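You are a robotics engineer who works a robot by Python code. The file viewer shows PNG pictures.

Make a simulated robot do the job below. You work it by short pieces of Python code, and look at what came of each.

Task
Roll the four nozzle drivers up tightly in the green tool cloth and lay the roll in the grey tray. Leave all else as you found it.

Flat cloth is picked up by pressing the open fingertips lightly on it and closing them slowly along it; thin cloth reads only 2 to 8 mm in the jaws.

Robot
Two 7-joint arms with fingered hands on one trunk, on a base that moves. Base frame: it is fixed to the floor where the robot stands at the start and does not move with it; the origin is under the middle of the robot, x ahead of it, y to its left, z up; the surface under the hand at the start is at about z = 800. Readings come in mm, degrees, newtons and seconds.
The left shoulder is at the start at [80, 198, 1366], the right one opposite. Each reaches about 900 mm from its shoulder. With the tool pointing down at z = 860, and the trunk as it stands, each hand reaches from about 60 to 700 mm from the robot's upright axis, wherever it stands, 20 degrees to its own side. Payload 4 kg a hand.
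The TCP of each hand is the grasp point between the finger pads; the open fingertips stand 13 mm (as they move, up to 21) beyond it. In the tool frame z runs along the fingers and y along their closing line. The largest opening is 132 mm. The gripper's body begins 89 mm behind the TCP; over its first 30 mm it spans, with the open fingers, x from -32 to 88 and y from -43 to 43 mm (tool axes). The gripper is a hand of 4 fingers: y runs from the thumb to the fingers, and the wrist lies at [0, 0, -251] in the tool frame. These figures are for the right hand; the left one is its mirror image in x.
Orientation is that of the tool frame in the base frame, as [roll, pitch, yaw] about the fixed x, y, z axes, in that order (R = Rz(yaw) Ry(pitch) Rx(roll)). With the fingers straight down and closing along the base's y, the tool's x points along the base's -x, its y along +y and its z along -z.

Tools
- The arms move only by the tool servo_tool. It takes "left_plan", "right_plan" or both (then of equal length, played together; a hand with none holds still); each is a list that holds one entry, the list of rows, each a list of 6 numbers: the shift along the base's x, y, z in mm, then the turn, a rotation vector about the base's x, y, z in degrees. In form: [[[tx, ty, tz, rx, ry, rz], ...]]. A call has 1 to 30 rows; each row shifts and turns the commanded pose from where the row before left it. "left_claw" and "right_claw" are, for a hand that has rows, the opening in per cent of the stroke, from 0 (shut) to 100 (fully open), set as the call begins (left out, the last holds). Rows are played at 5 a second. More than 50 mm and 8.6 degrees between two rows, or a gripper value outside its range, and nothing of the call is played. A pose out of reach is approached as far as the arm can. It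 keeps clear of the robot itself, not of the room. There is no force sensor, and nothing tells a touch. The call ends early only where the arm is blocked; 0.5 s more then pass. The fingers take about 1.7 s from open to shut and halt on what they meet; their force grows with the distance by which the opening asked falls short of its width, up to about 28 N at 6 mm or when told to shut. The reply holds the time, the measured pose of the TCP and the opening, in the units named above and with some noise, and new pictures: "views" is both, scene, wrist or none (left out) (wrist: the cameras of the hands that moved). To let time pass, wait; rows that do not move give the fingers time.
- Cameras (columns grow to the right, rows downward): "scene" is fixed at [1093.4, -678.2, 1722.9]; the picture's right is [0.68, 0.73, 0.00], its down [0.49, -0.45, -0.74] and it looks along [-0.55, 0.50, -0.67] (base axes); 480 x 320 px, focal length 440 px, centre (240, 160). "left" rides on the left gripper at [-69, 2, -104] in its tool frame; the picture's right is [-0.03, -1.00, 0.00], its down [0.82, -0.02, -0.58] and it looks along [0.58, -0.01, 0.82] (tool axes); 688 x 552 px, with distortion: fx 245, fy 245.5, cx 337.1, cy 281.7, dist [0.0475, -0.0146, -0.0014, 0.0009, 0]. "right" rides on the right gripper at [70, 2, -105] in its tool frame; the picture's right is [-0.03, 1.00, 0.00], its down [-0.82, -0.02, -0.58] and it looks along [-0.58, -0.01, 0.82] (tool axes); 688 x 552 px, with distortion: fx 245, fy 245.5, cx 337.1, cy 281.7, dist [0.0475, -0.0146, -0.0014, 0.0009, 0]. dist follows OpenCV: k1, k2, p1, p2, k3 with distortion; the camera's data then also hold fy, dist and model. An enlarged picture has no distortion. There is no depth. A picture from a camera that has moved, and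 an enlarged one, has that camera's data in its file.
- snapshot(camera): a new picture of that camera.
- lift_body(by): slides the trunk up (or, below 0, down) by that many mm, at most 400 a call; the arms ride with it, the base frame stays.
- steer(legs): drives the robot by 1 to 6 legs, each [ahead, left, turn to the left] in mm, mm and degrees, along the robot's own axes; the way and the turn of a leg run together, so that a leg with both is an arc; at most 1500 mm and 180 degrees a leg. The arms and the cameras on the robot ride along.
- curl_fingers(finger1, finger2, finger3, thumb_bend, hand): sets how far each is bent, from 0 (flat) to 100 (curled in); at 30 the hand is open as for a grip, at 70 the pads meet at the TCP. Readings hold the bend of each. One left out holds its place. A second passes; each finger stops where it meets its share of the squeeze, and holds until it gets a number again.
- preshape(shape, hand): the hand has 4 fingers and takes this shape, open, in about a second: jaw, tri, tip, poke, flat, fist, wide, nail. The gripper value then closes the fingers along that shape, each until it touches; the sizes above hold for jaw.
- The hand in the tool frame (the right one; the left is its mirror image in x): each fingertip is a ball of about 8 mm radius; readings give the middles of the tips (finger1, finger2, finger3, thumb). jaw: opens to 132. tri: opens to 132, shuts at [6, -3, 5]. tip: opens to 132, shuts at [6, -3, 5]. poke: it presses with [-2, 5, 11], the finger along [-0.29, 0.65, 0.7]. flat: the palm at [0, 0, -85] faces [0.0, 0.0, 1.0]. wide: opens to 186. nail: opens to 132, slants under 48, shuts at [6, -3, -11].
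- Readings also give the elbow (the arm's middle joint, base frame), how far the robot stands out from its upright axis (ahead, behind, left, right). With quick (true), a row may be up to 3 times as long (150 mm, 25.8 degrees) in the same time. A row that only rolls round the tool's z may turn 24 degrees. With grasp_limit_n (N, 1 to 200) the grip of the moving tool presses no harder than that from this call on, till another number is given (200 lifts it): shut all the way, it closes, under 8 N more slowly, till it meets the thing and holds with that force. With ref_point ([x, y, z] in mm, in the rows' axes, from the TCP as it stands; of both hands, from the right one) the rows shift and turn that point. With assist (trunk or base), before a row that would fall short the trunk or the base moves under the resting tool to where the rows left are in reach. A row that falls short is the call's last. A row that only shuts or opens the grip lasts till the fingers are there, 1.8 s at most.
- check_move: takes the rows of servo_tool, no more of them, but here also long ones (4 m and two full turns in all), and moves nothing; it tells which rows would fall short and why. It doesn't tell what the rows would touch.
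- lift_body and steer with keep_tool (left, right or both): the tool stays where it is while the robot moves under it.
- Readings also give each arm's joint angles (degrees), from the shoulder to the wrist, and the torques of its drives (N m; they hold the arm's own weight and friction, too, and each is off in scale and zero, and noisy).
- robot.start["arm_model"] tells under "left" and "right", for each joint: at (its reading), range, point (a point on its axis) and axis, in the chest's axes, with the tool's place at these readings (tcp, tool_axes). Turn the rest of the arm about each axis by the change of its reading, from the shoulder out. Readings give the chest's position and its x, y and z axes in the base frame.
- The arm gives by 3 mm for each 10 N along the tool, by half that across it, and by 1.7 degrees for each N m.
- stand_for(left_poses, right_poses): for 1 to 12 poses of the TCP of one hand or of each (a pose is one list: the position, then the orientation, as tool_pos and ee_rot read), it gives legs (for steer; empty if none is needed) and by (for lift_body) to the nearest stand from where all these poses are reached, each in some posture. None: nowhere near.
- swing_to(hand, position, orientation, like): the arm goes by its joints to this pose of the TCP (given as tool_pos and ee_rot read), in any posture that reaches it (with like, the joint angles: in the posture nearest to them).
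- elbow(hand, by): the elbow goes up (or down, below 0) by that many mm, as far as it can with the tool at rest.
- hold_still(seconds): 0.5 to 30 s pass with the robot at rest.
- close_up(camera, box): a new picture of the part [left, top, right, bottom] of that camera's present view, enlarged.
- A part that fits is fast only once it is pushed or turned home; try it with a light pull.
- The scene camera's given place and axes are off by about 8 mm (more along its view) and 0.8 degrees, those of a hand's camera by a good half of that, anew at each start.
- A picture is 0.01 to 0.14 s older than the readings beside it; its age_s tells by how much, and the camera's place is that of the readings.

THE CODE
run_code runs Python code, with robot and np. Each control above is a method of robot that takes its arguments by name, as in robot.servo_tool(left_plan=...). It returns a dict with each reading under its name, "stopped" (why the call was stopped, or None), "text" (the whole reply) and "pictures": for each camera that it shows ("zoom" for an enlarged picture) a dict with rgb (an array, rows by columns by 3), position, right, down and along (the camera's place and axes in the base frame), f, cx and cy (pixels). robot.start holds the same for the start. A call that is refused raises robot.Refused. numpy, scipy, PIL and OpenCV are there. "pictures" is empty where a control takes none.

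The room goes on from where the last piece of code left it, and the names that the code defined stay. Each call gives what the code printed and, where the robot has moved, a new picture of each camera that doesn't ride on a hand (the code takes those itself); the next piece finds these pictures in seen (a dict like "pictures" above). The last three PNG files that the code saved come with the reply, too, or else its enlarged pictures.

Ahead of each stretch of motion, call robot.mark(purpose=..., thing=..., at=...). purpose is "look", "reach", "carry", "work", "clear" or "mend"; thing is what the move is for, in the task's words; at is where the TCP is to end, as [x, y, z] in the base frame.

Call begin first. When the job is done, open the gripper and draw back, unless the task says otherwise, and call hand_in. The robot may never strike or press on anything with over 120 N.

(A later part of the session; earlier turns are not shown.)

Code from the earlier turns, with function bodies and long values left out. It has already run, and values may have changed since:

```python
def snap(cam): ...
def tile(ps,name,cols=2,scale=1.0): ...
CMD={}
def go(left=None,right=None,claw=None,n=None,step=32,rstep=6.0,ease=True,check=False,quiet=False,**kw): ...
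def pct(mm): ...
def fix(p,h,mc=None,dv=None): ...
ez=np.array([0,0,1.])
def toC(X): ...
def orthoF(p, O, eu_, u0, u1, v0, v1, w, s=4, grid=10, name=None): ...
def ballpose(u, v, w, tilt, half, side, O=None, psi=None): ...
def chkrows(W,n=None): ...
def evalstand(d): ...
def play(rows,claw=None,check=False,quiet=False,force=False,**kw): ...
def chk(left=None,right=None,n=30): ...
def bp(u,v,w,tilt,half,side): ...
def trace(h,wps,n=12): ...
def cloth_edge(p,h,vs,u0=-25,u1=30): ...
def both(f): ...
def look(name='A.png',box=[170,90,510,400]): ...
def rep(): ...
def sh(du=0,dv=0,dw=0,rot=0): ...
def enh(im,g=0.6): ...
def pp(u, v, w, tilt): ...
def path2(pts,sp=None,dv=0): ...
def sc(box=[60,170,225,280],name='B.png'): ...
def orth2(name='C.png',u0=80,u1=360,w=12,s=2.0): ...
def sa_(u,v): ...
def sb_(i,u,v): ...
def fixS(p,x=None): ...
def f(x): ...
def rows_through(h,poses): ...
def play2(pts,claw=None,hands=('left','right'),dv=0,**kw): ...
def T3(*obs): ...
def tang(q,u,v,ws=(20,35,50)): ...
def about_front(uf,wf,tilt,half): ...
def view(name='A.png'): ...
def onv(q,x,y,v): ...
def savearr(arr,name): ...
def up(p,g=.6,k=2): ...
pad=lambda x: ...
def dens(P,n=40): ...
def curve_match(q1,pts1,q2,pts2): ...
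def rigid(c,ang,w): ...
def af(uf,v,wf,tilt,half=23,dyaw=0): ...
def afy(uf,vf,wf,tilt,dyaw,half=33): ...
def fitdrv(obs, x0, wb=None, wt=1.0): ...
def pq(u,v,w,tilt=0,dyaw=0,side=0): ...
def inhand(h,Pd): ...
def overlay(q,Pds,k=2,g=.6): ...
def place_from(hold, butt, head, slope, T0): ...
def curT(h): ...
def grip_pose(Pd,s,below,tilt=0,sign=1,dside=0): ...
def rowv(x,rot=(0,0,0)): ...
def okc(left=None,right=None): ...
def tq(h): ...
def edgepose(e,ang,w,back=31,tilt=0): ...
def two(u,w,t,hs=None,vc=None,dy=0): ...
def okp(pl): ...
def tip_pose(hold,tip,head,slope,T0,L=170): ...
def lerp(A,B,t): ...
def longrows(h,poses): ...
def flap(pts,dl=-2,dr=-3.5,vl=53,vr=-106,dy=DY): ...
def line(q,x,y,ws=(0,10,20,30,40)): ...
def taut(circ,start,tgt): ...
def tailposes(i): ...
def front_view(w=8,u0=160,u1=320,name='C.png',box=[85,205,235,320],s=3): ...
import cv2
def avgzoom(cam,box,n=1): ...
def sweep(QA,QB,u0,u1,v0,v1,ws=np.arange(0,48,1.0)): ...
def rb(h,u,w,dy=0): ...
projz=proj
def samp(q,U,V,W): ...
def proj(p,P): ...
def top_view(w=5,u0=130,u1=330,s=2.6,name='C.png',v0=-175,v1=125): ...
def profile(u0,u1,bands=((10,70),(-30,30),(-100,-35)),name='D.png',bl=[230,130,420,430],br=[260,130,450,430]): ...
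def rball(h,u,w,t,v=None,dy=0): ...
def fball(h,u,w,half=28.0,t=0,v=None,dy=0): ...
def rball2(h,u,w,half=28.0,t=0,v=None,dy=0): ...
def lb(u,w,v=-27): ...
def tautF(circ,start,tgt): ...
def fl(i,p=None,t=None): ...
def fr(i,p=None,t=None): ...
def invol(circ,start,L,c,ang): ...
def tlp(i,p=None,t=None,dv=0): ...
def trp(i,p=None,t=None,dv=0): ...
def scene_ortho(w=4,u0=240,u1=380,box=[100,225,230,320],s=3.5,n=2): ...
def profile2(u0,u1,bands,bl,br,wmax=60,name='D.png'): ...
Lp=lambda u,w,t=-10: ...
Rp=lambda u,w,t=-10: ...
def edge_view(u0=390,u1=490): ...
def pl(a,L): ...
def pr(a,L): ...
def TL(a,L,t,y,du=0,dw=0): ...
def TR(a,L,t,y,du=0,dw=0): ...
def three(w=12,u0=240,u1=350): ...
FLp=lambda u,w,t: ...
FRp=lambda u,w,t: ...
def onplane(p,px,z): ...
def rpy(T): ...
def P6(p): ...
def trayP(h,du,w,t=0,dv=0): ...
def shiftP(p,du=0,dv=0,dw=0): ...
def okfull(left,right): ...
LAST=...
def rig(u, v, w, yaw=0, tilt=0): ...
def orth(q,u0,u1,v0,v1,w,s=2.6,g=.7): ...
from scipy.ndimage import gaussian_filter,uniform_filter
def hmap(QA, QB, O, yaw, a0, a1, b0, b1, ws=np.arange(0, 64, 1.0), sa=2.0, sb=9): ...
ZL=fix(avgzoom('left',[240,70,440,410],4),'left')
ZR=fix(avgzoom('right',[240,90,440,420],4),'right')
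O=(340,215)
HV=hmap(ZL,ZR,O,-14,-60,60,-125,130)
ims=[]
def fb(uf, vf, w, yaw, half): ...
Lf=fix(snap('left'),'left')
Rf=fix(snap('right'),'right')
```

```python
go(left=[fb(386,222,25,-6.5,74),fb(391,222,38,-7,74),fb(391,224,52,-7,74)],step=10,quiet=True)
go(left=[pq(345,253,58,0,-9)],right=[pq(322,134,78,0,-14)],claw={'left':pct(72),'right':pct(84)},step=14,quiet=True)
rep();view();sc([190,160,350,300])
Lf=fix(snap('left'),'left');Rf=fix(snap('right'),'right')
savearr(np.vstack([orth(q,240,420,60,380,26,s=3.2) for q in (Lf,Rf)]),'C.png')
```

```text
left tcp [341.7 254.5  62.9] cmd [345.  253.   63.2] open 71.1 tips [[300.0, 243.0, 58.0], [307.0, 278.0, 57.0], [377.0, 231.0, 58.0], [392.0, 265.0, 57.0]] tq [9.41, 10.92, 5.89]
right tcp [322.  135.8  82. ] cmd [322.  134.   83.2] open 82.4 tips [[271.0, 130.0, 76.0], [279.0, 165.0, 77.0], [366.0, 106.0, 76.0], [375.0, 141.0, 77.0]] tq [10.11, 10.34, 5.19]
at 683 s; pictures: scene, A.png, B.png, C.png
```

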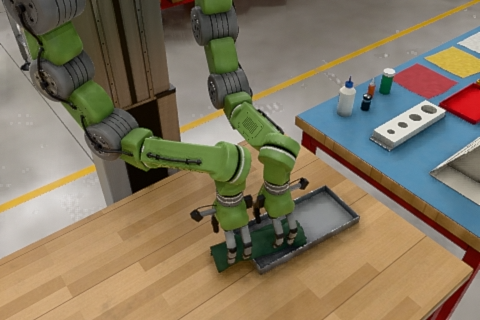

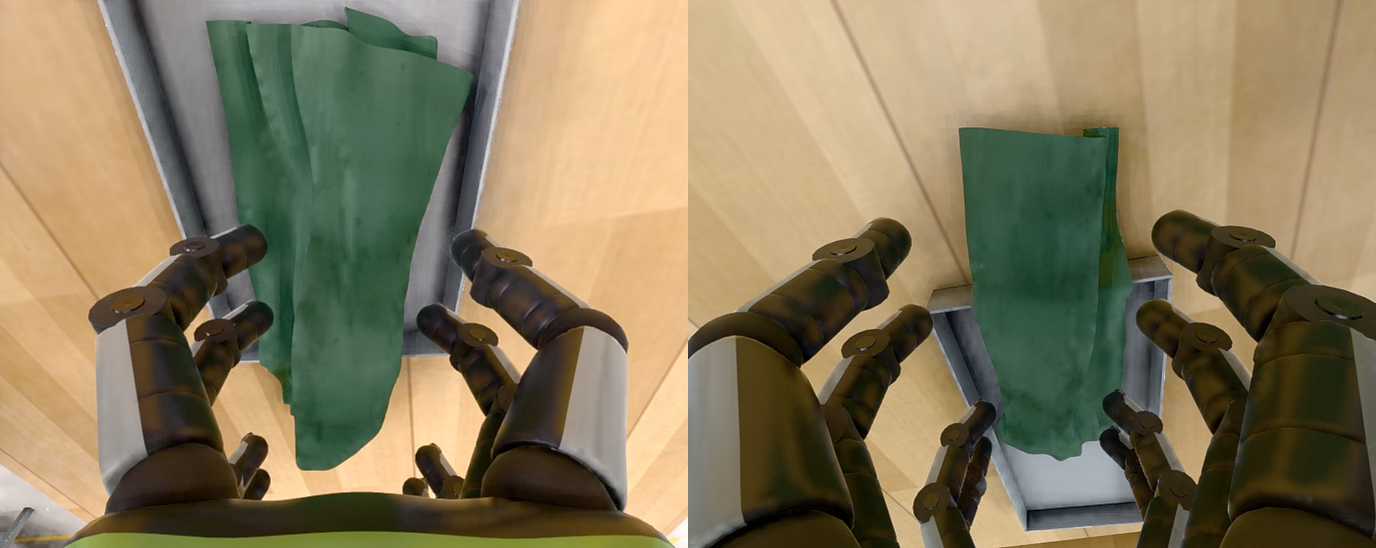

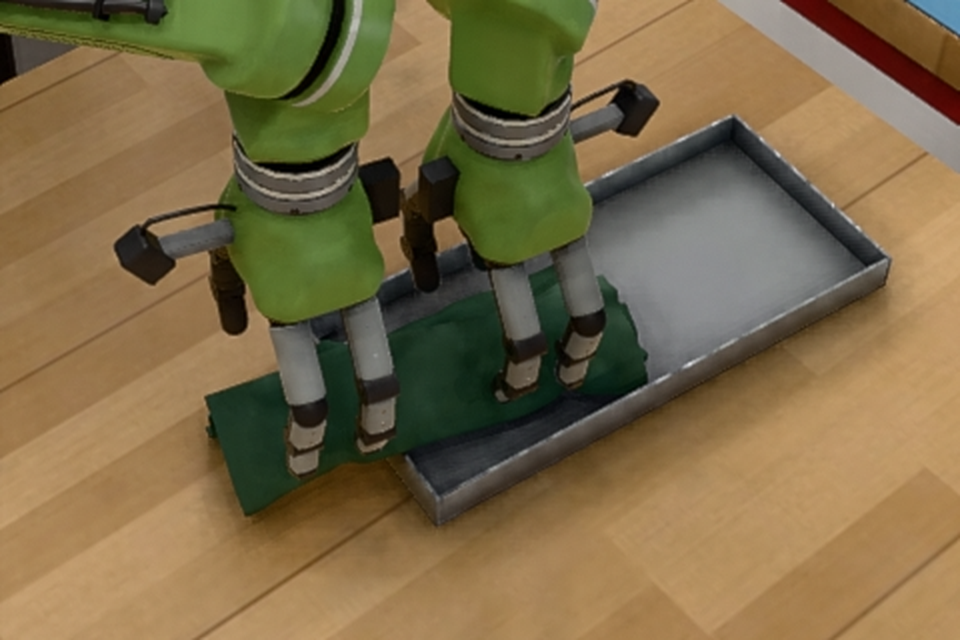

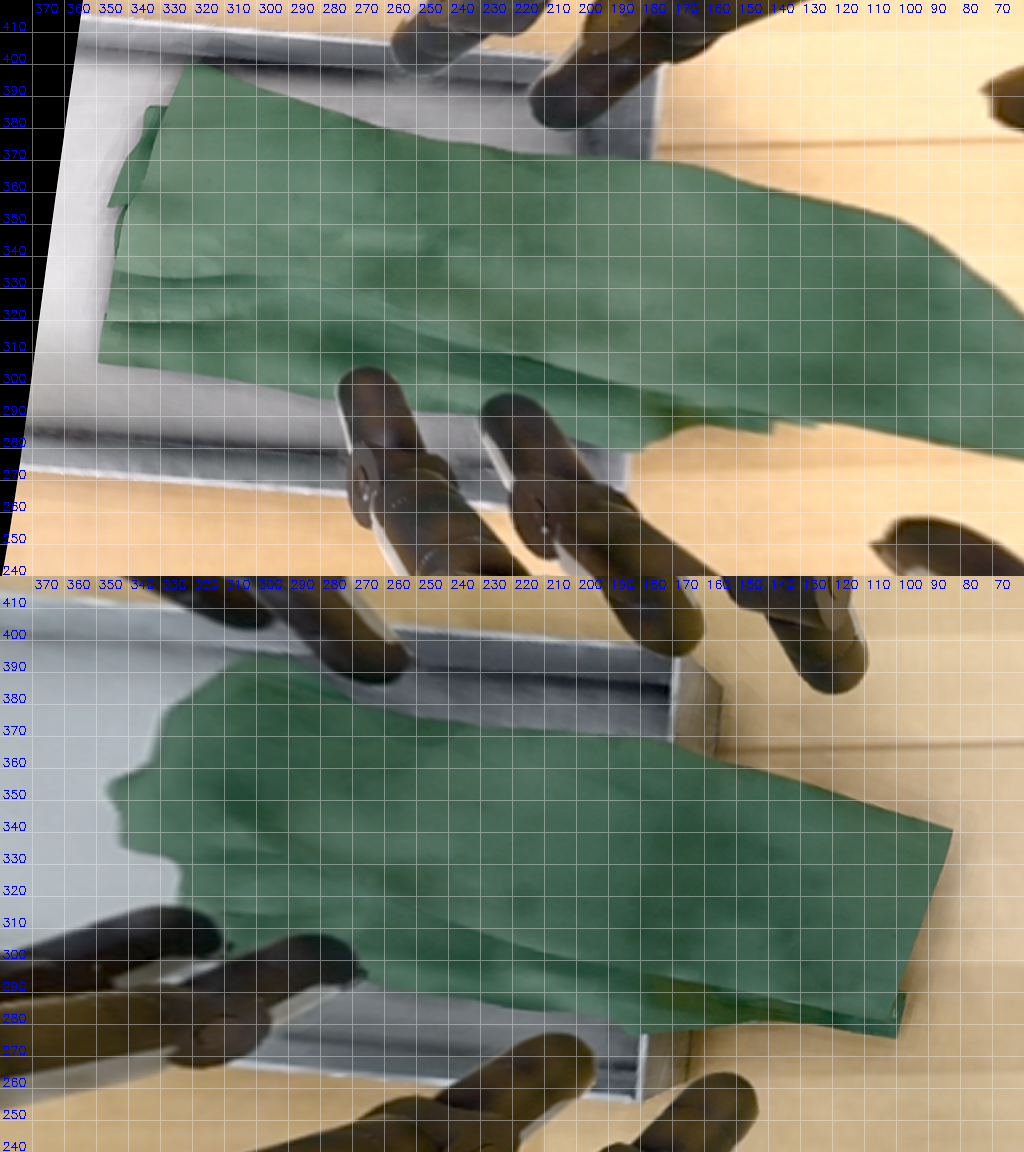

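```python
robot.mark(purpose='mend',thing='the roll',at=[float(x) for x in pq(349,256,15,0,-9)[0]])
play({'left':[sh(0)],'right':[sh(0)]},claw={'left':pct(80),'right':pct(84)},quiet=True)
go(left=[pq(349.5,256.5,44,0,-9)],right=[pq(323,138,52,0,-14)],claw={'left':pct(65),'right':pct(80)},step=12,quiet=True)
rep();view()
```

```text
left tcp [345.6 257.5  49.5] cmd [349.5 256.5  49.2] open 64.3 tips [[303.0, 246.0, 45.0], [309.0, 281.0, 44.0], [382.0, 234.0, 44.0], [388.0, 269.0, 45.0]] tq [8.61, 10.42, 5.88]
right tcp [324.5 139.4  56.7] cmd [323.  138.   57.2] open 79.7 tips [[274.0, 133.0, 51.0], [282.0, 168.0, 52.0], [367.0, 109.0, 52.0], [375.0, 145.0, 51.0]] tq [9.78, 10.66, 6.02]
at 686 s; pictures: scene, A.png
```

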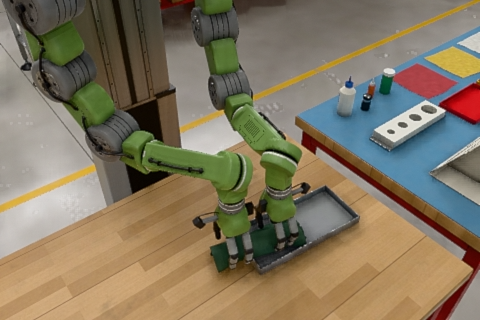

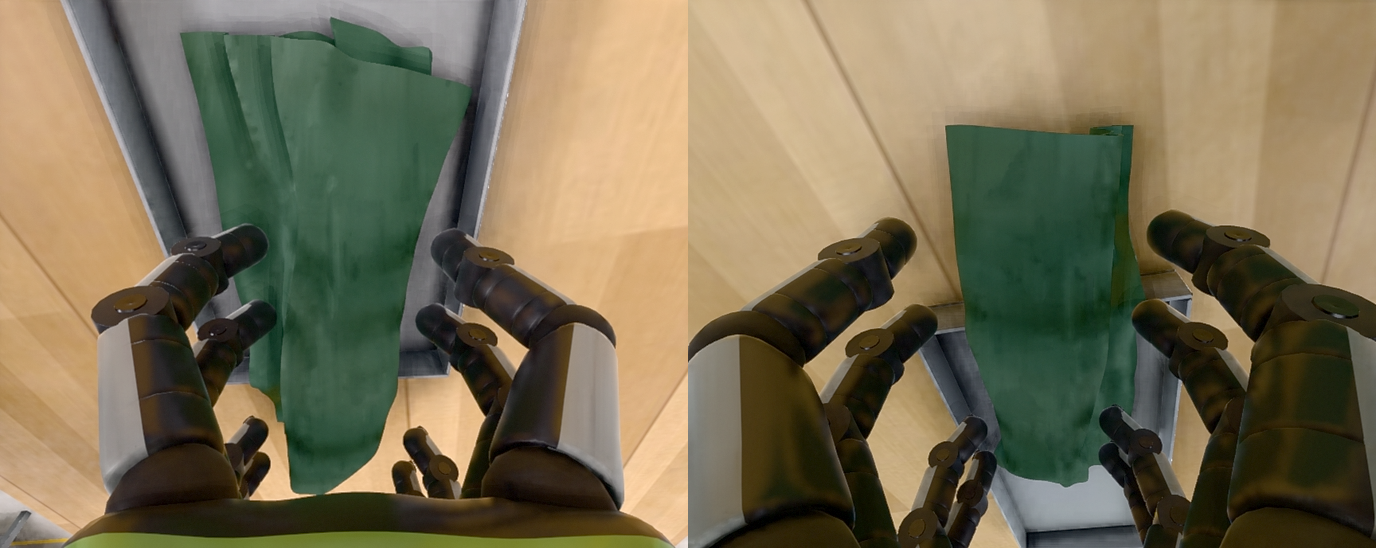

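```python
go(left=[pq(349.5,256.5,15,0,-9)],right=[pq(321.5,137.5,30,0,-14)],step=9,quiet=True)
rep()
play({'left':[sh(0)]*8,'right':[sh(0)]*8},claw={'left':0,'right':0},quiet=True,grasp_limit_n=8)
rep();view();sc([190,160,350,300])
```

```text
left tcp [348.9 257.8  20.4] cmd [349.5 256.5  20.2] open 64.3 tips [[306.0, 246.0, 16.0], [312.0, 282.0, 15.0], [385.0, 234.0, 15.0], [392.0, 269.0, 16.0]] tq [9.24, 10.62, 5.98]
right tcp [320.1 138.2  35.4] cmd [321.5 137.5  35.2] open 79.7 tips [[270.0, 131.0, 30.0], [277.0, 167.0, 30.0], [363.0, 108.0, 30.0], [371.0, 144.0, 30.0]] tq [8.65, 11.09, 5.34]
left tcp [348.8 258.   20.2] cmd [349.5 256.5  20.2] open 25.7 tips [[327.0, 243.0, 18.0], [335.0, 279.0, 16.0], [363.0, 238.0, 16.0], [370.0, 272.0, 17.0]] tq [10.24, 11.44, 6.31]
right tcp [320.1 138.1  35.6] cmd [321.5 137.5  35.2] open 9.5 tips [[300.0, 162.0, 30.0], [306.0, 123.0, 30.0], [325.0, 117.0, 30.0], [344.0, 151.0, 30.0]] tq [10.14, 10.56, 5.38]
at 691 s; pictures: scene, A.png, B.png
```

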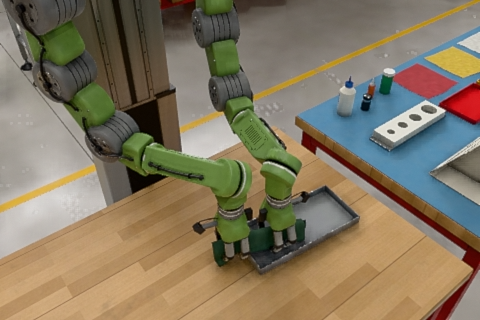

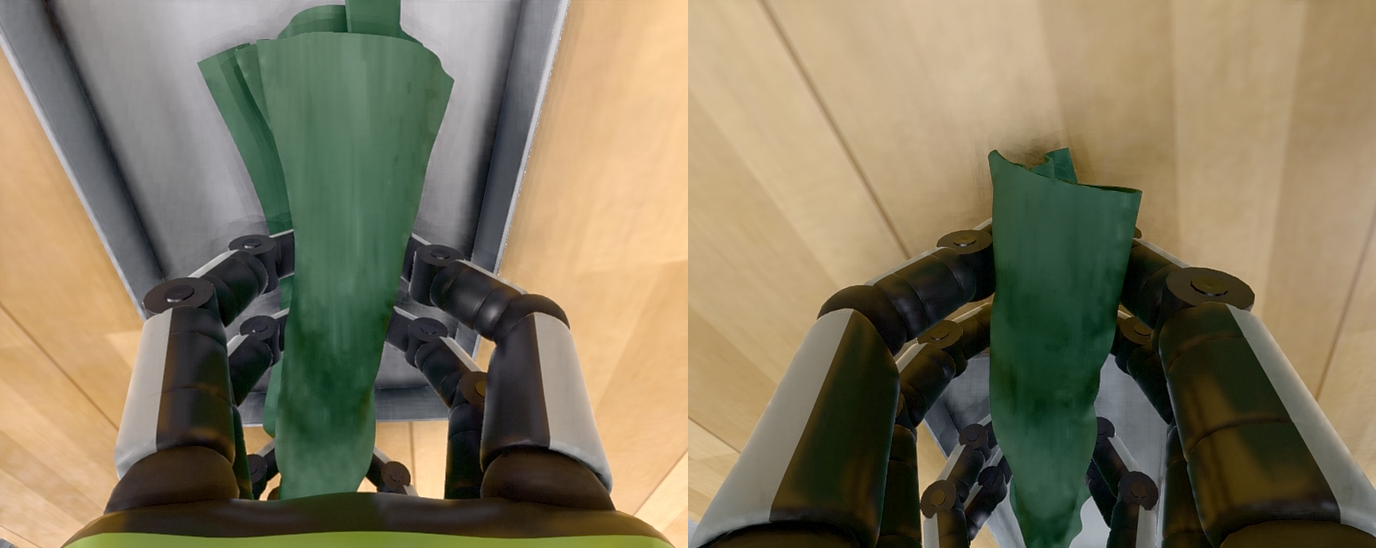

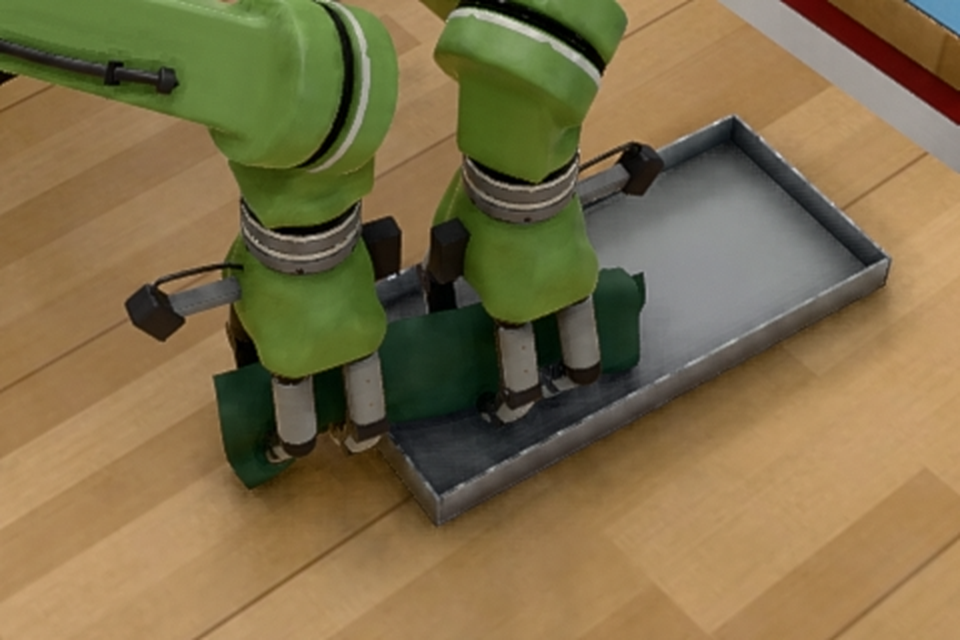

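```python
robot.mark(purpose='mend',thing='the roll',at=[float(x) for x in pq(296,45,14,0,4)[0]])
P0={h:CMD[h] for h in('left','right')};M0=(P0['left'][0]+P0['right'][0])/2;print(toC(M0))
def rig2(u,v,w,yaw=0,tilt=0,lev=1.0):
    q=rig(u,v,w,yaw,tilt)
    return {'left':(q['left'][0]+ez*7*lev,q['left'][1]),'right':(q['right'][0]-ez*7*lev,q['right'][1])}
m=toC(M0)
way=[rig2(m[0],m[1],m[2]+12,0,0,0.6),rig2(m[0],m[1],m[2]+30,0,0,1),rig2(m[0],m[1]-3,m[2]+48,0,0,1)]
go(left=[q['left'] for q in way],right=[q['right'] for q in way],step=10,quiet=True)
rep();view();sc([190,160,350,300])
```

```text
[335.5 197.   27.7]
left tcp [347.  256.3  74.1] cmd [349.5 253.5  75.2] open 22.0 tips [[325.0, 241.0, 69.0], [333.0, 276.0, 69.0], [358.0, 236.0, 69.0], [369.0, 271.0, 69.0]] tq [10.02, 11.32, 5.46]
right tcp [322.3 136.   76.7] cmd [321.5 134.5  76.2] open 4.5 tips [[310.0, 121.0, 70.0], [310.0, 158.0, 74.0], [325.0, 116.0, 71.0], [336.0, 151.0, 75.0]] tq [10.08, 12.34, 6.07]
at 694 s; pictures: scene, A.png, B.png
```

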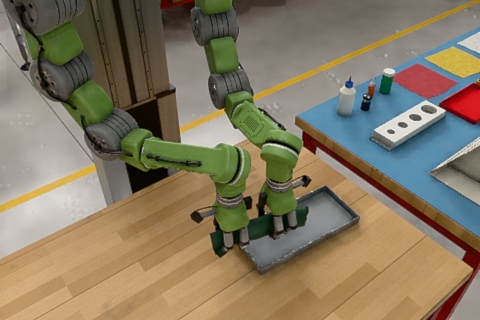

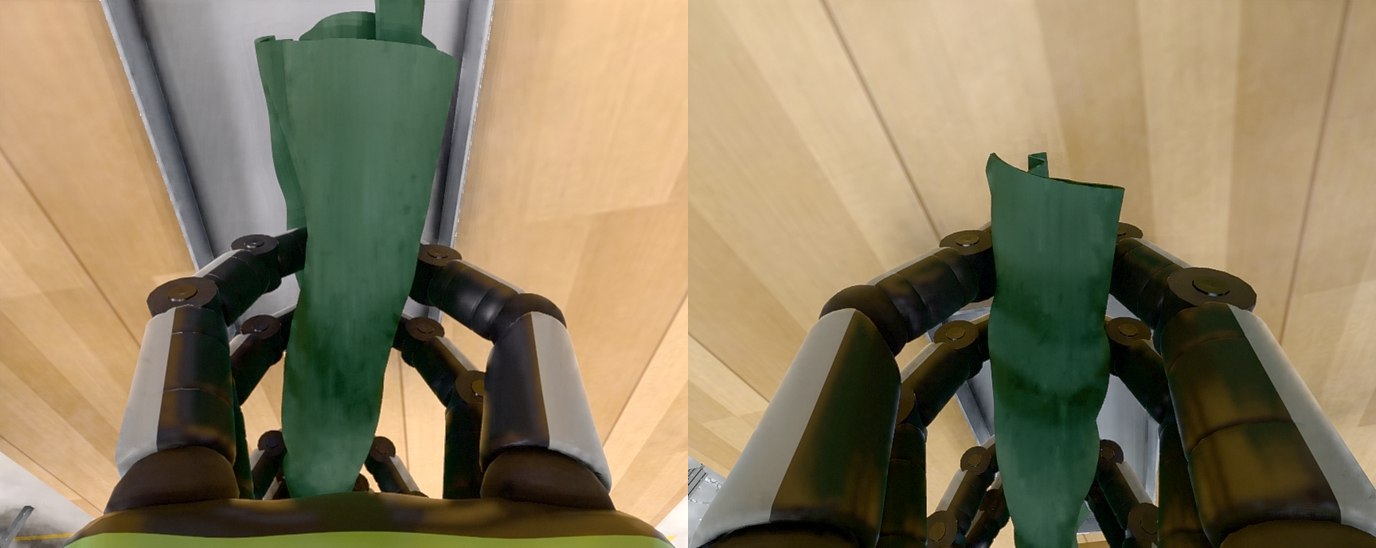

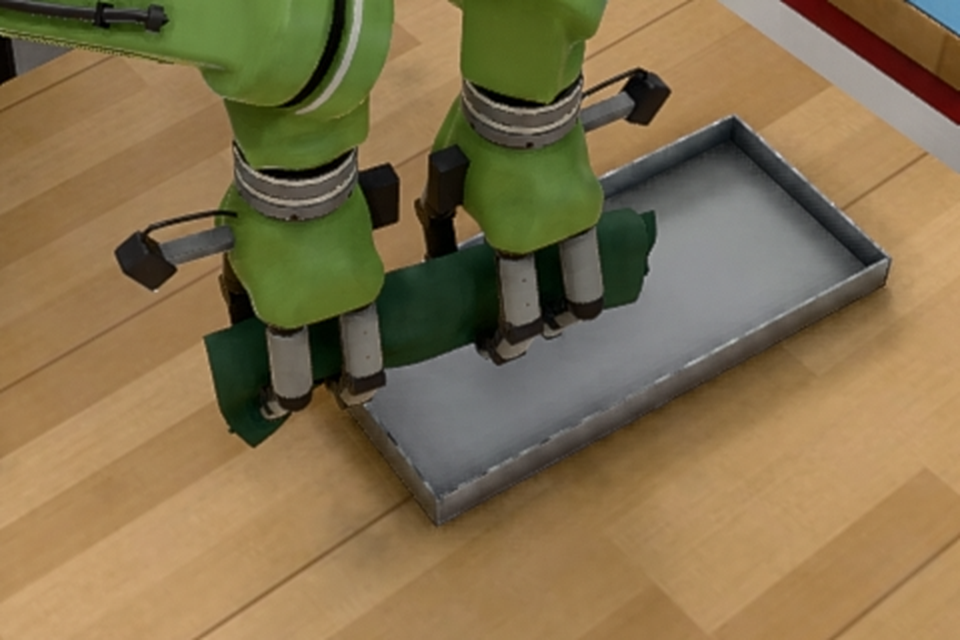

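```python
way=[rig2(320,130,77,3),rig2(295,50,76,8),rig2(272,-8,66,13),rig2(272,-17,46,13.6),rig2(284,-17,31,13.6)]
go(left=[q['left'] for q in way],right=[q['right'] for q in way],step=22,quiet=True)
rep();view();sc([85,195,235,310])
```

```text
left tcp [283.3  45.2  31.6] cmd [283.6  44.1  30.5] open 22.0 tips [[265.0, 25.0, 28.0], [265.0, 61.0, 27.0], [299.0, 28.0, 26.0], [301.0, 64.0, 26.0]] tq [13.65, 12.57, 6.88]
right tcp [284.7 -75.7  31.9] cmd [284.4 -78.1  31.5] open 3.7 tips [[269.0, -58.0, 29.0], [277.0, -93.0, 25.0], [292.0, -95.0, 26.0], [294.0, -57.0, 30.0]] tq [4.72, 9.85, 5.83]
at 698 s; pictures: scene, A.png, B.png
```

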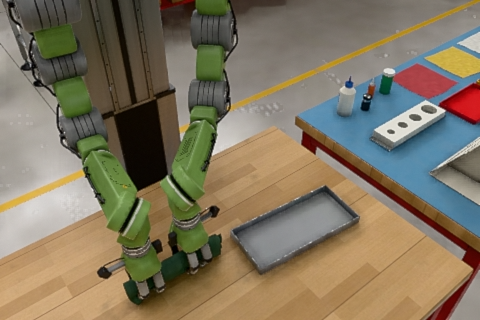

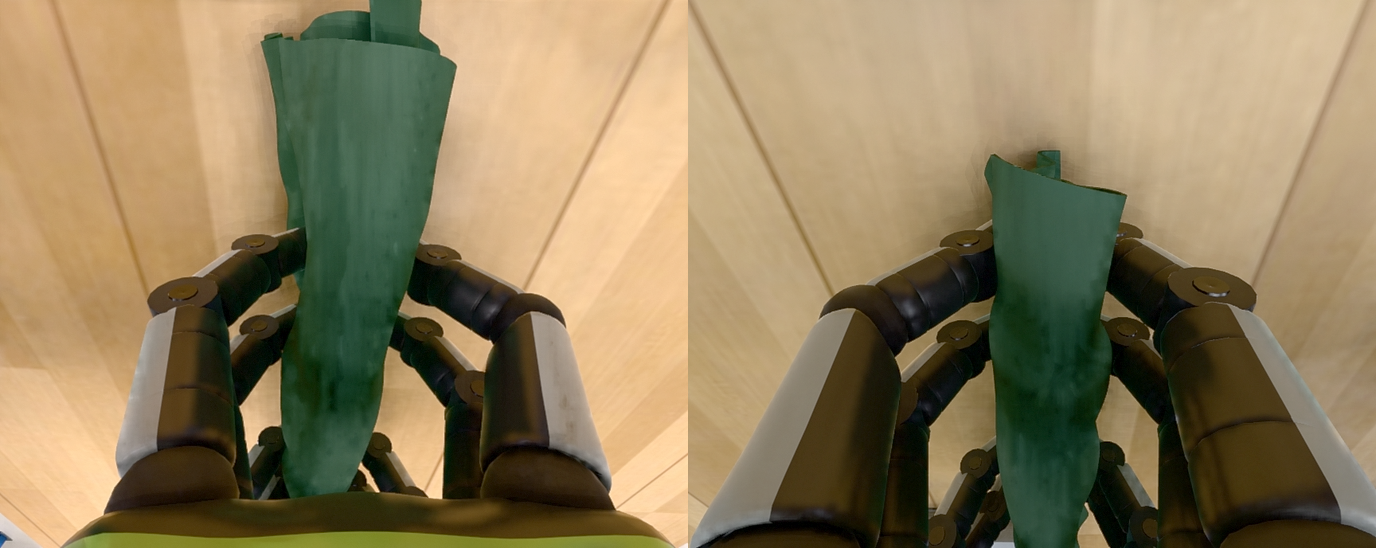

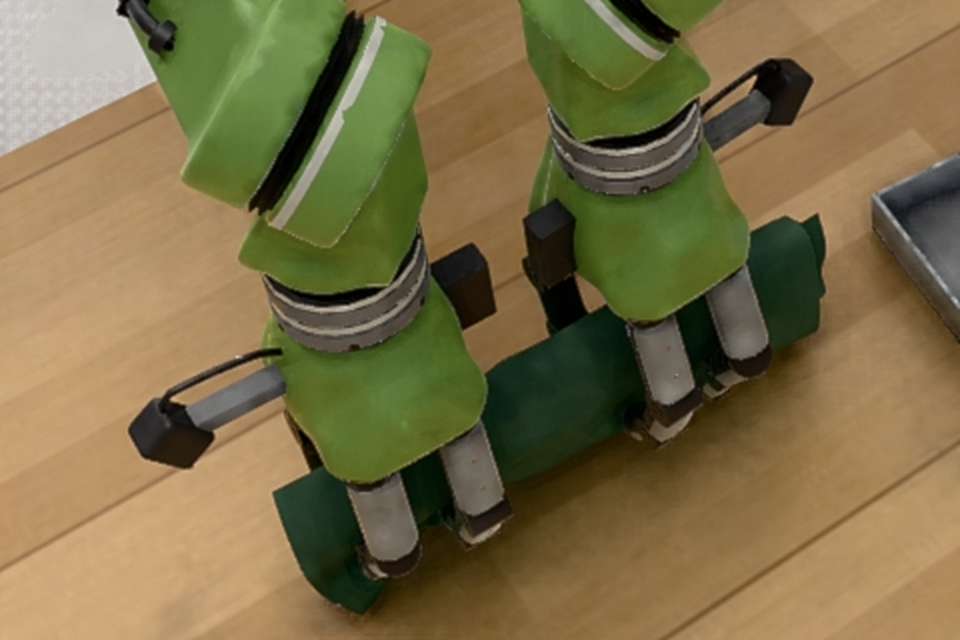

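```python
def two(h,ur,wr,uf,wf,v,yaw):
    t=np.degrees(np.arctan2(wr-wf,uf-ur));return pq((ur+uf)/2,v,(wr+wf)/2,t,yaw),np.hypot(uf-ur,wf-wr)-17
x0=296
sL=[(-18,15,18,9.5),(-20,18,27,9.5),(-20,23,37,9.5),(-18,29,46,10),(-15,34,53,10.5)]
sR=[(-12,14,12,10.5),(-15,17,24,10),(-16,21,34,10),(-16,26,43,10),(-15,31,50,10.5)]
PLs=[two('left',x0+a,b,x0+c,d,44,4) for a,b,c,d in sL];PRs=[two('right',x0+a,b,x0+c,d,-78,0) for a,b,c,d in sR]
print([round(p[1]) for p in PLs],[round(p[1]) for p in PRs],okc(left=[p[0] for p in PLs],right=[p[0] for p in PRs]))
go(left=[PLs[0][0]],right=[PRs[0][0]],step=7,quiet=True)
rep()
robot.mark(purpose='clear',thing='the roll',at=[float(x) for x in PLs[-1][0][0]])
for i in range(1,5):
    go(left=[PLs[i][0]],right=[PRs[i][0]],claw={'left':pct(PLs[i][1]),'right':pct(PRs[i][1])},n=2,ease=False,quiet=True)
    print(i,LAST['left_opening'],LAST['right_opening'])
    if i==2: view('D.png')
rep();view();sc([85,195,235,310])
```

```text
[19, 31, 42, 50, 55] [7, 23, 34, 44, 51] ok
left tcp [296.6  45.5  19.1] cmd [296.8  44.1  17.4] open 21.7 tips [[277.0, 26.0, 18.0], [278.0, 62.0, 17.0], [311.0, 28.0, 13.0], [312.0, 64.0, 13.0]] tq [13.56, 11.16, 5.66]
right tcp [297.7 -76.9  19.2] cmd [296.8 -78.   17.4] open 3.4 tips [[282.0, -59.0, 19.0], [289.0, -95.0, 14.0], [304.0, -96.0, 12.0], [305.0, -58.0, 16.0]] tq [7.47, 9.83, 5.03]
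1 31.6 18.1
2 37.6 34.6
3 50.9 44.1
4 54.9 51.0
left tcp [315.5  43.   27.8] cmd [316.7  44.1  27.2] open 54.9 tips [[282.0, 23.0, 35.0], [280.0, 59.0, 34.0], [348.0, 27.0, 11.0], [346.0, 65.0, 11.0]] tq [16.01, 11.55, 4.93]
right tcp [315.  -77.   24.9] cmd [315.1 -78.   25.7] open 51.0 tips [[282.0, -95.0, 30.0], [282.0, -59.0, 31.0], [346.0, -95.0, 10.0], [345.0, -57.0, 9.0]] tq [10.35, 11.1, 5.04]
at 706 s; pictures: scene, D.png, A.png, B.png
```

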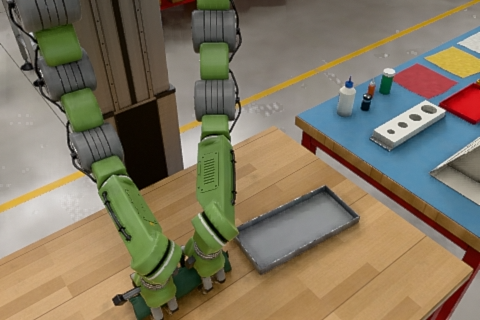

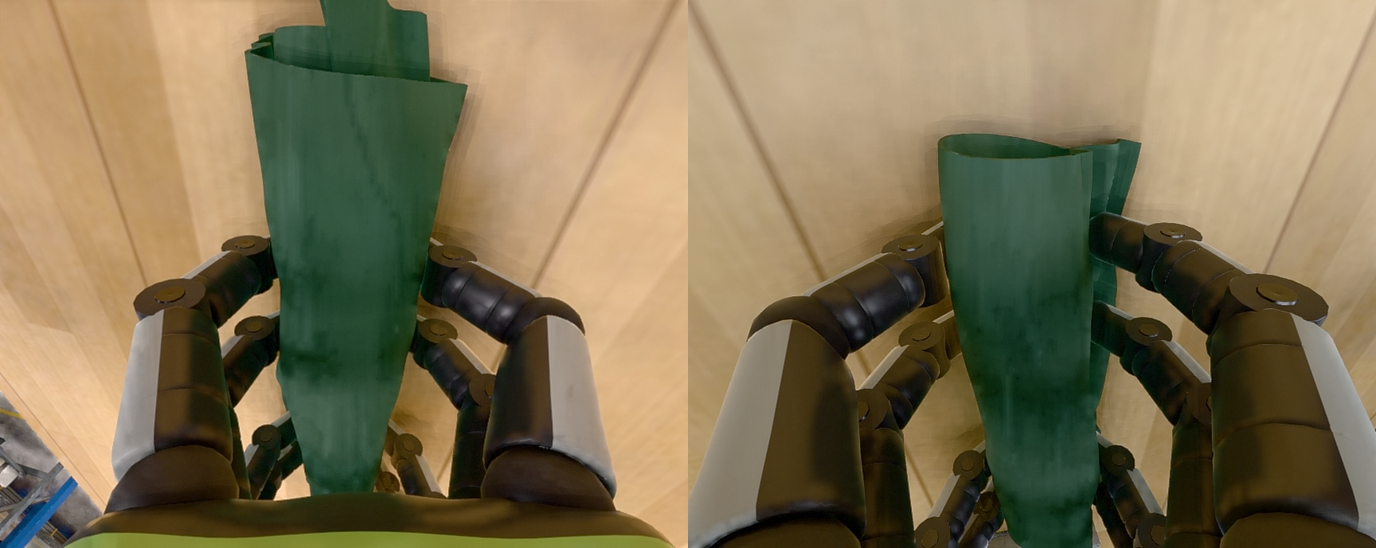

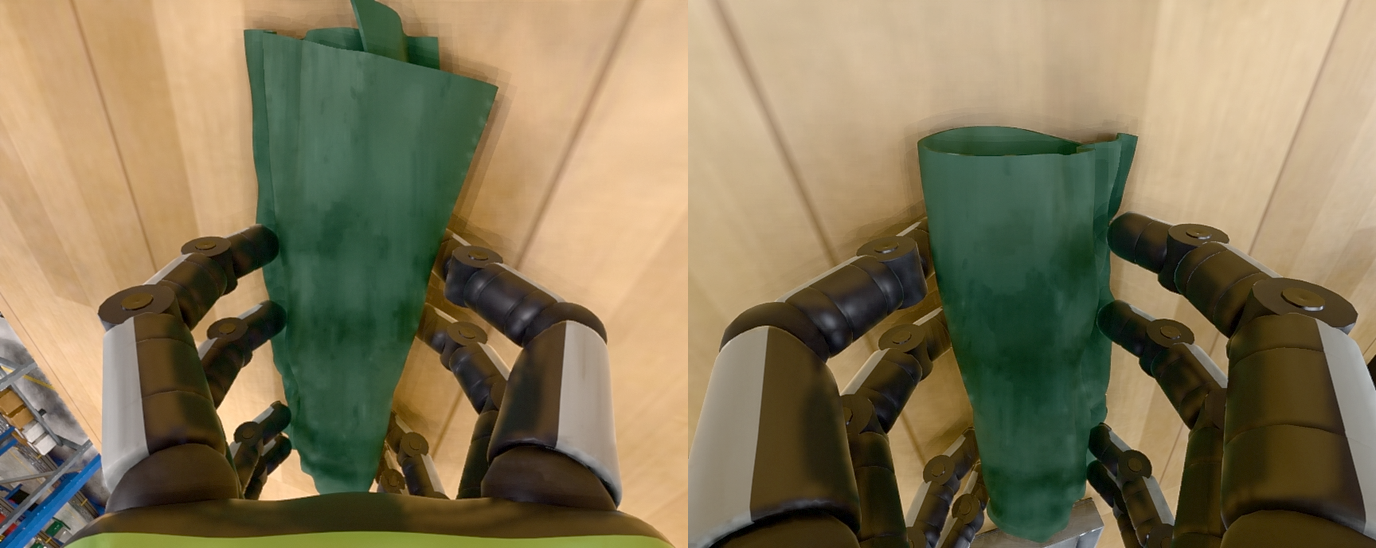

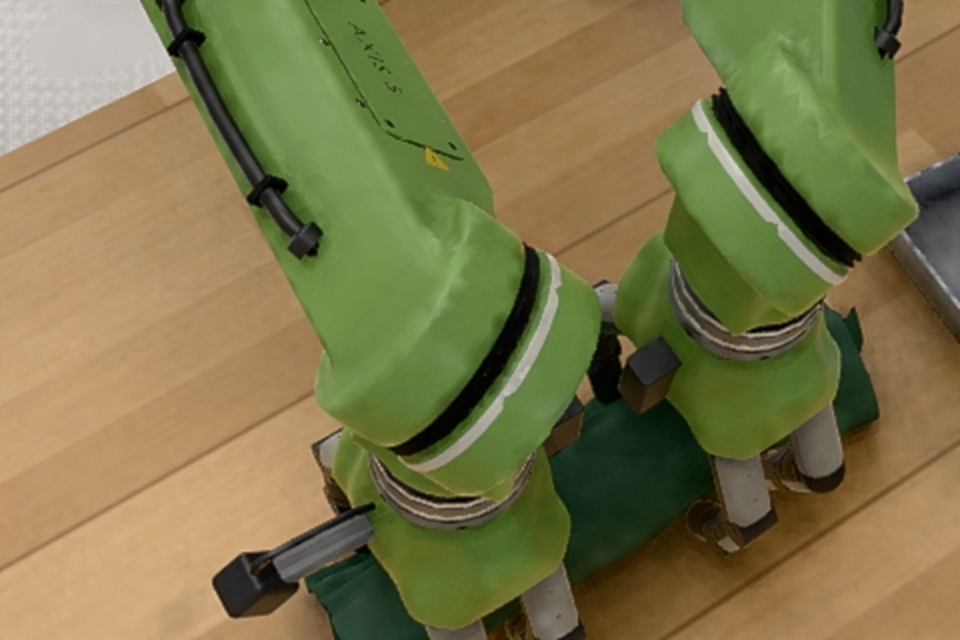

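```python
a=two('left',x0-16,36,x0+72,11.5,44,3);b=two('right',x0-16,34,x0+68,11.5,-78,0)
go(left=[a[0]],right=[b[0]],claw={'left':pct(a[1]),'right':pct(b[1])},n=3,ease=False,quiet=True)
go(left=[pq(326,44,45,8,2),pq(322,44,72,0,2)],right=[pq(324,-78,44,8,0),pq(320,-78,72,0,0)],claw={'left':pct(88),'right':pct(86)},step=16,quiet=True)
rep();view();sc([85,195,235,310])
Lf,Rf=top_view(w=11,u0=245,u1=380,s=3.5,v0=-145,v1=155)
```

```text
left tcp [320.1  44.9  77.9] cmd [322.   44.   77.2] open 84.1 tips [[268.0, 24.0, 73.0], [268.0, 61.0, 73.0], [373.0, 29.0, 73.0], [371.0, 66.0, 74.0]] tq [13.81, 11.49, 5.66]
right tcp [319.9 -76.6  77.3] cmd [320.  -78.   77.2] open 85.0 tips [[269.0, -95.0, 72.0], [269.0, -59.0, 73.0], [371.0, -94.0, 72.0], [371.0, -58.0, 71.0]] tq [7.02, 10.1, 5.76]
at 710 s; pictures: scene, A.png, B.png, C.png
```

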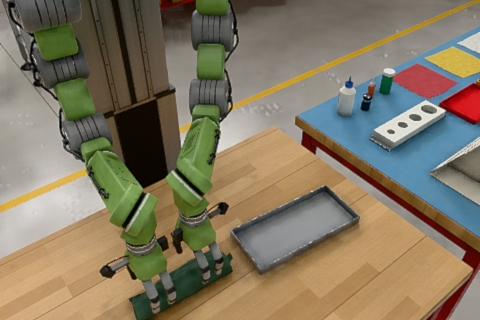

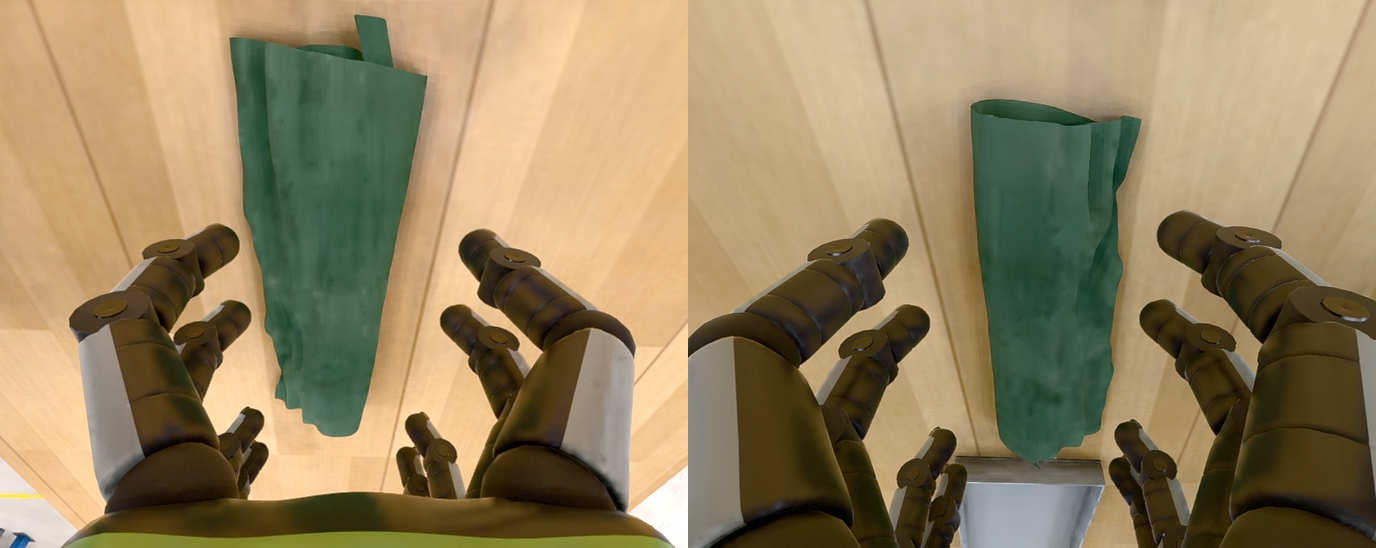

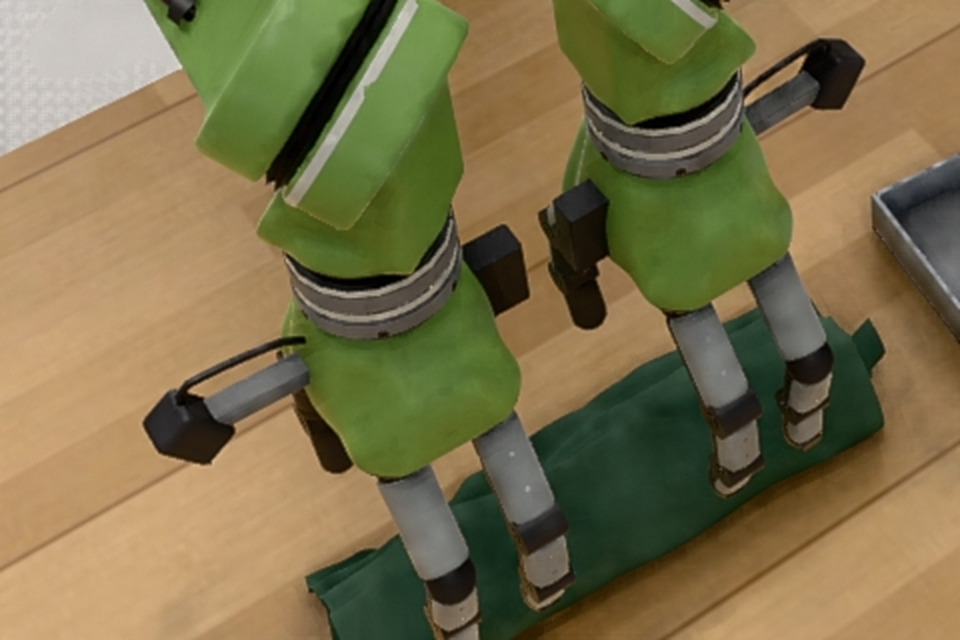

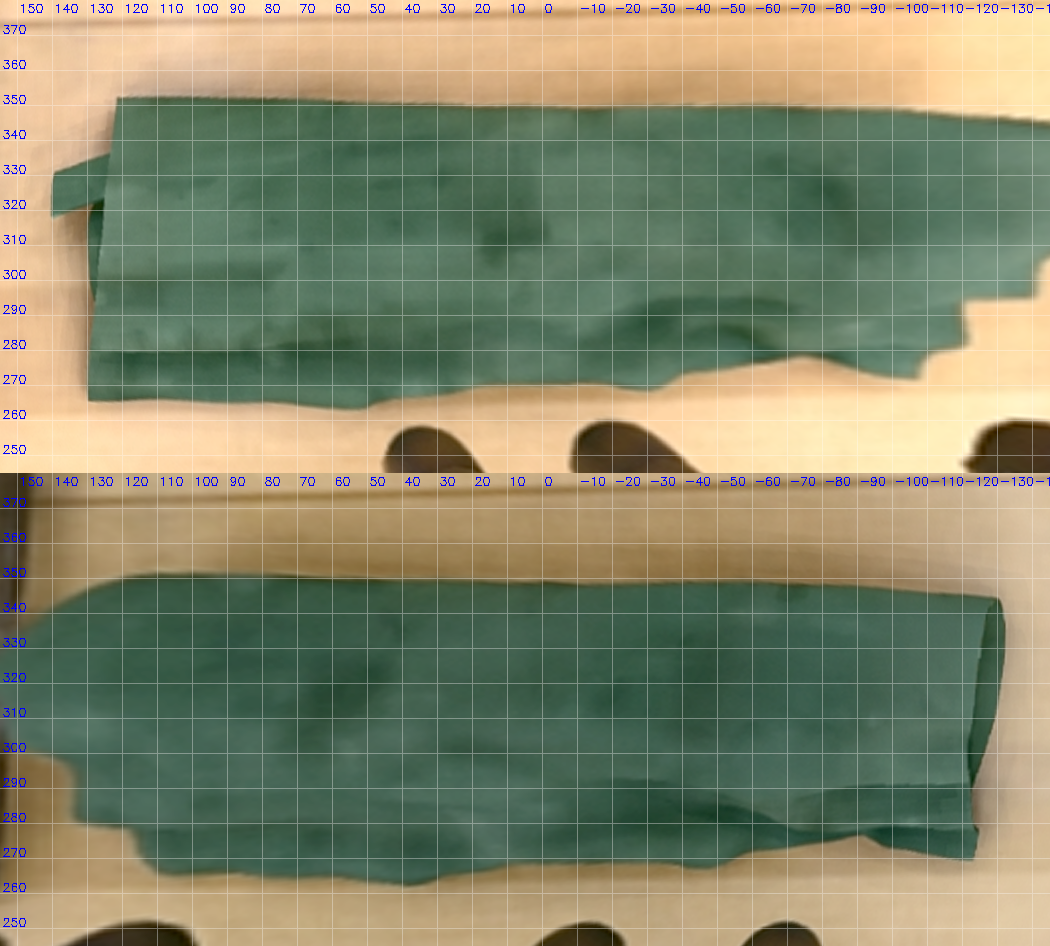

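```python
ZL=fix(avgzoom('left',[240,50,440,420],4),'left');ZR=fix(avgzoom('right',[250,100,450,430],4),'right')
def showH(ZL,ZR,O,yaw,bs,name='D.png',sb=11):
    b0=min(bs)-25;HV=hmap(ZL,ZR,O,yaw,-60,60,b0,max(bs)+25,sb=sb);ims=[]
    for b in bs:
        im=cv2.resize((np.clip(HV[::-1,:,b-b0],0,1)**1.5*255).astype(np.uint8),None,fx=3.5,fy=3.5,interpolation=cv2.INTER_NEAREST)
        im=np.dstack([im]*3).copy()
        for k in range(0,64,10): cv2.line(im,(0,int((63.5-k)*3.5)),(420,int((63.5-k)*3.5)),(0,70,130),1)
        for k in range(-60,60,10): cv2.line(im,(int((k+60)*3.5),0),(int((k+60)*3.5),224),(0,70,130) if k else (200,60,60),1)
        cv2.putText(im,str(b),(4,14),0,0.5,(255,255,0),1);im[:,-2:]=255;im[-2:]=255;ims.append(im)
    savearr(np.vstack([np.hstack(ims[i:i+3]) for i in range(0,len(ims),3)]),name)
showH(ZL,ZR,(315,0),0,(110,85,60,35,10,-15,-40,-65,-90))
a=avgzoom('left',[240,40,420,130],3);b=avgzoom('right',[340,100,520,190],3) if False else avgzoom('right',[290,100,450,180],3);tile([enh(a['rgb'],.5),enh(b['rgb'],.5)],'A.png')
a=avgzoom('scene',[120,280,180,320],3);b=avgzoom('scene',[190,238,250,278],3);tile([cv2.resize(enh(q['rgb'],.5),None,fx=1.4,fy=1.4) for q in (a,b)],'B.png')
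```

```text
at 710 s; pictures: D.png, A.png, B.png
```

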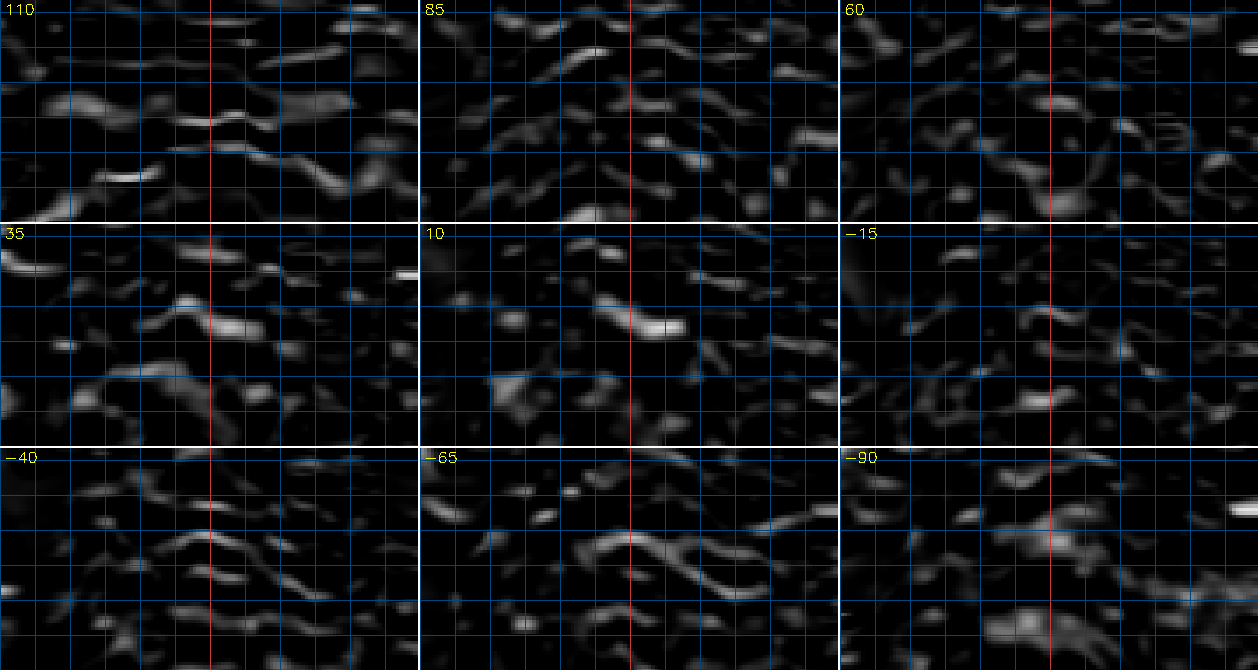

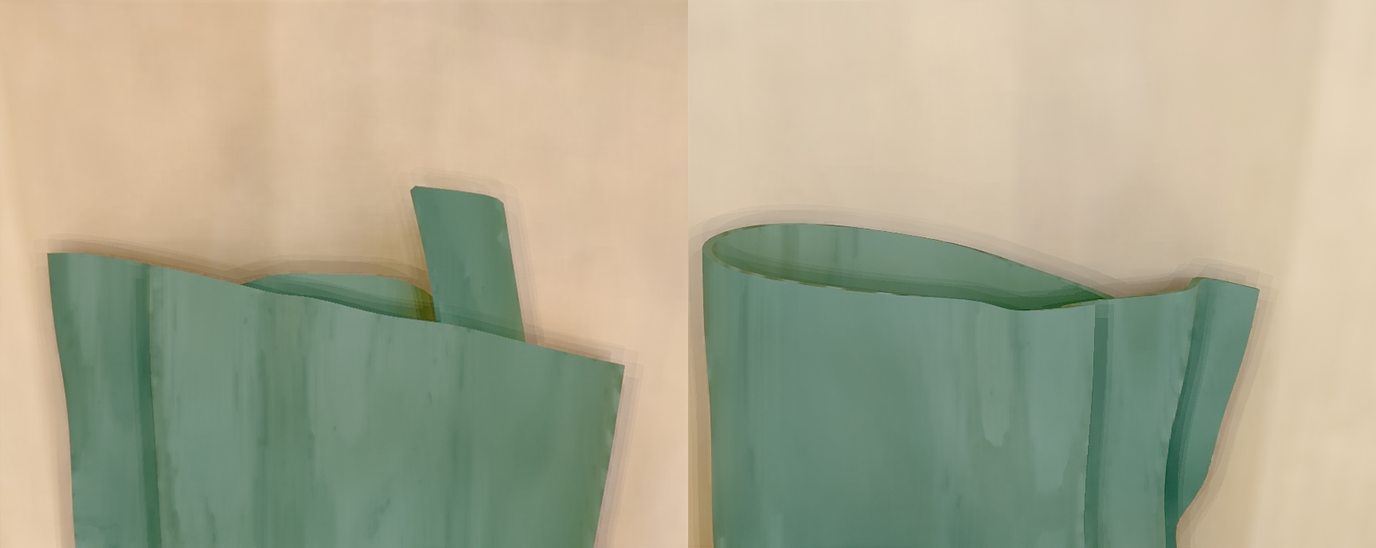

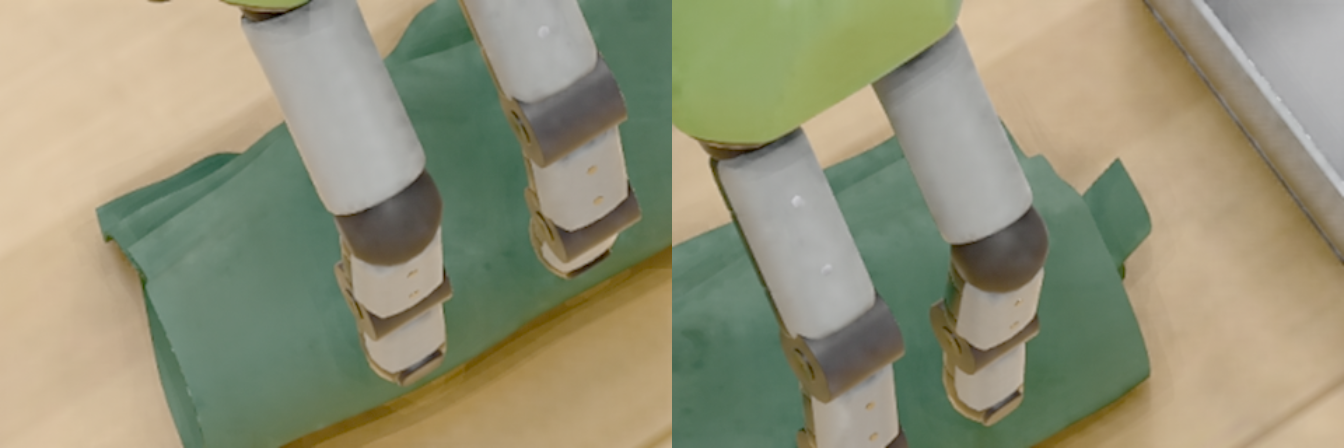

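```python
Lq=pq(318,235,42,0,0);Rq=pq(318,-235,22,0,0)
print(okc(left=[pq(320,140,72),Lq],right=[pq(319,-160,60),Rq]))
robot.mark(purpose='look',thing='the ends of the roll',at=[float(x) for x in Lq[0]])
go(left=[pq(320,140,72),pq(319,200,62),Lq],right=[pq(319,-150,64),pq(318,-200,44),Rq],step=28,quiet=True)
rep()
Lf=fix(snap('left'),'left');Rf=fix(snap('right'),'right')
def px_of(q,X):
    x,y=projz(q,np.array(X)[None]);return float(x[0]),float(y[0])
tile([enh(Lf['rgb'],.7),enh(Rf['rgb'],.7)],'A.png')
```

```text
ok
left tcp [317.8 237.6  44.9] cmd [318.  235.   47.2] open 84.1 tips [[265.0, 219.0, 40.0], [266.0, 255.0, 40.0], [370.0, 220.0, 40.0], [370.0, 257.0, 41.0]] tq [8.42, 10.25, 5.42]
right tcp [ 315.4 -232.4   27.1] cmd [ 318.  -235.    27.2] open 85.0 tips [[265.0, -251.0, 21.0], [264.0, -215.0, 22.0], [367.0, -250.0, 22.0], [367.0, -214.0, 21.0]] tq [9.39, 10.56, 5.35]
at 713 s; pictures: scene, A.png
```

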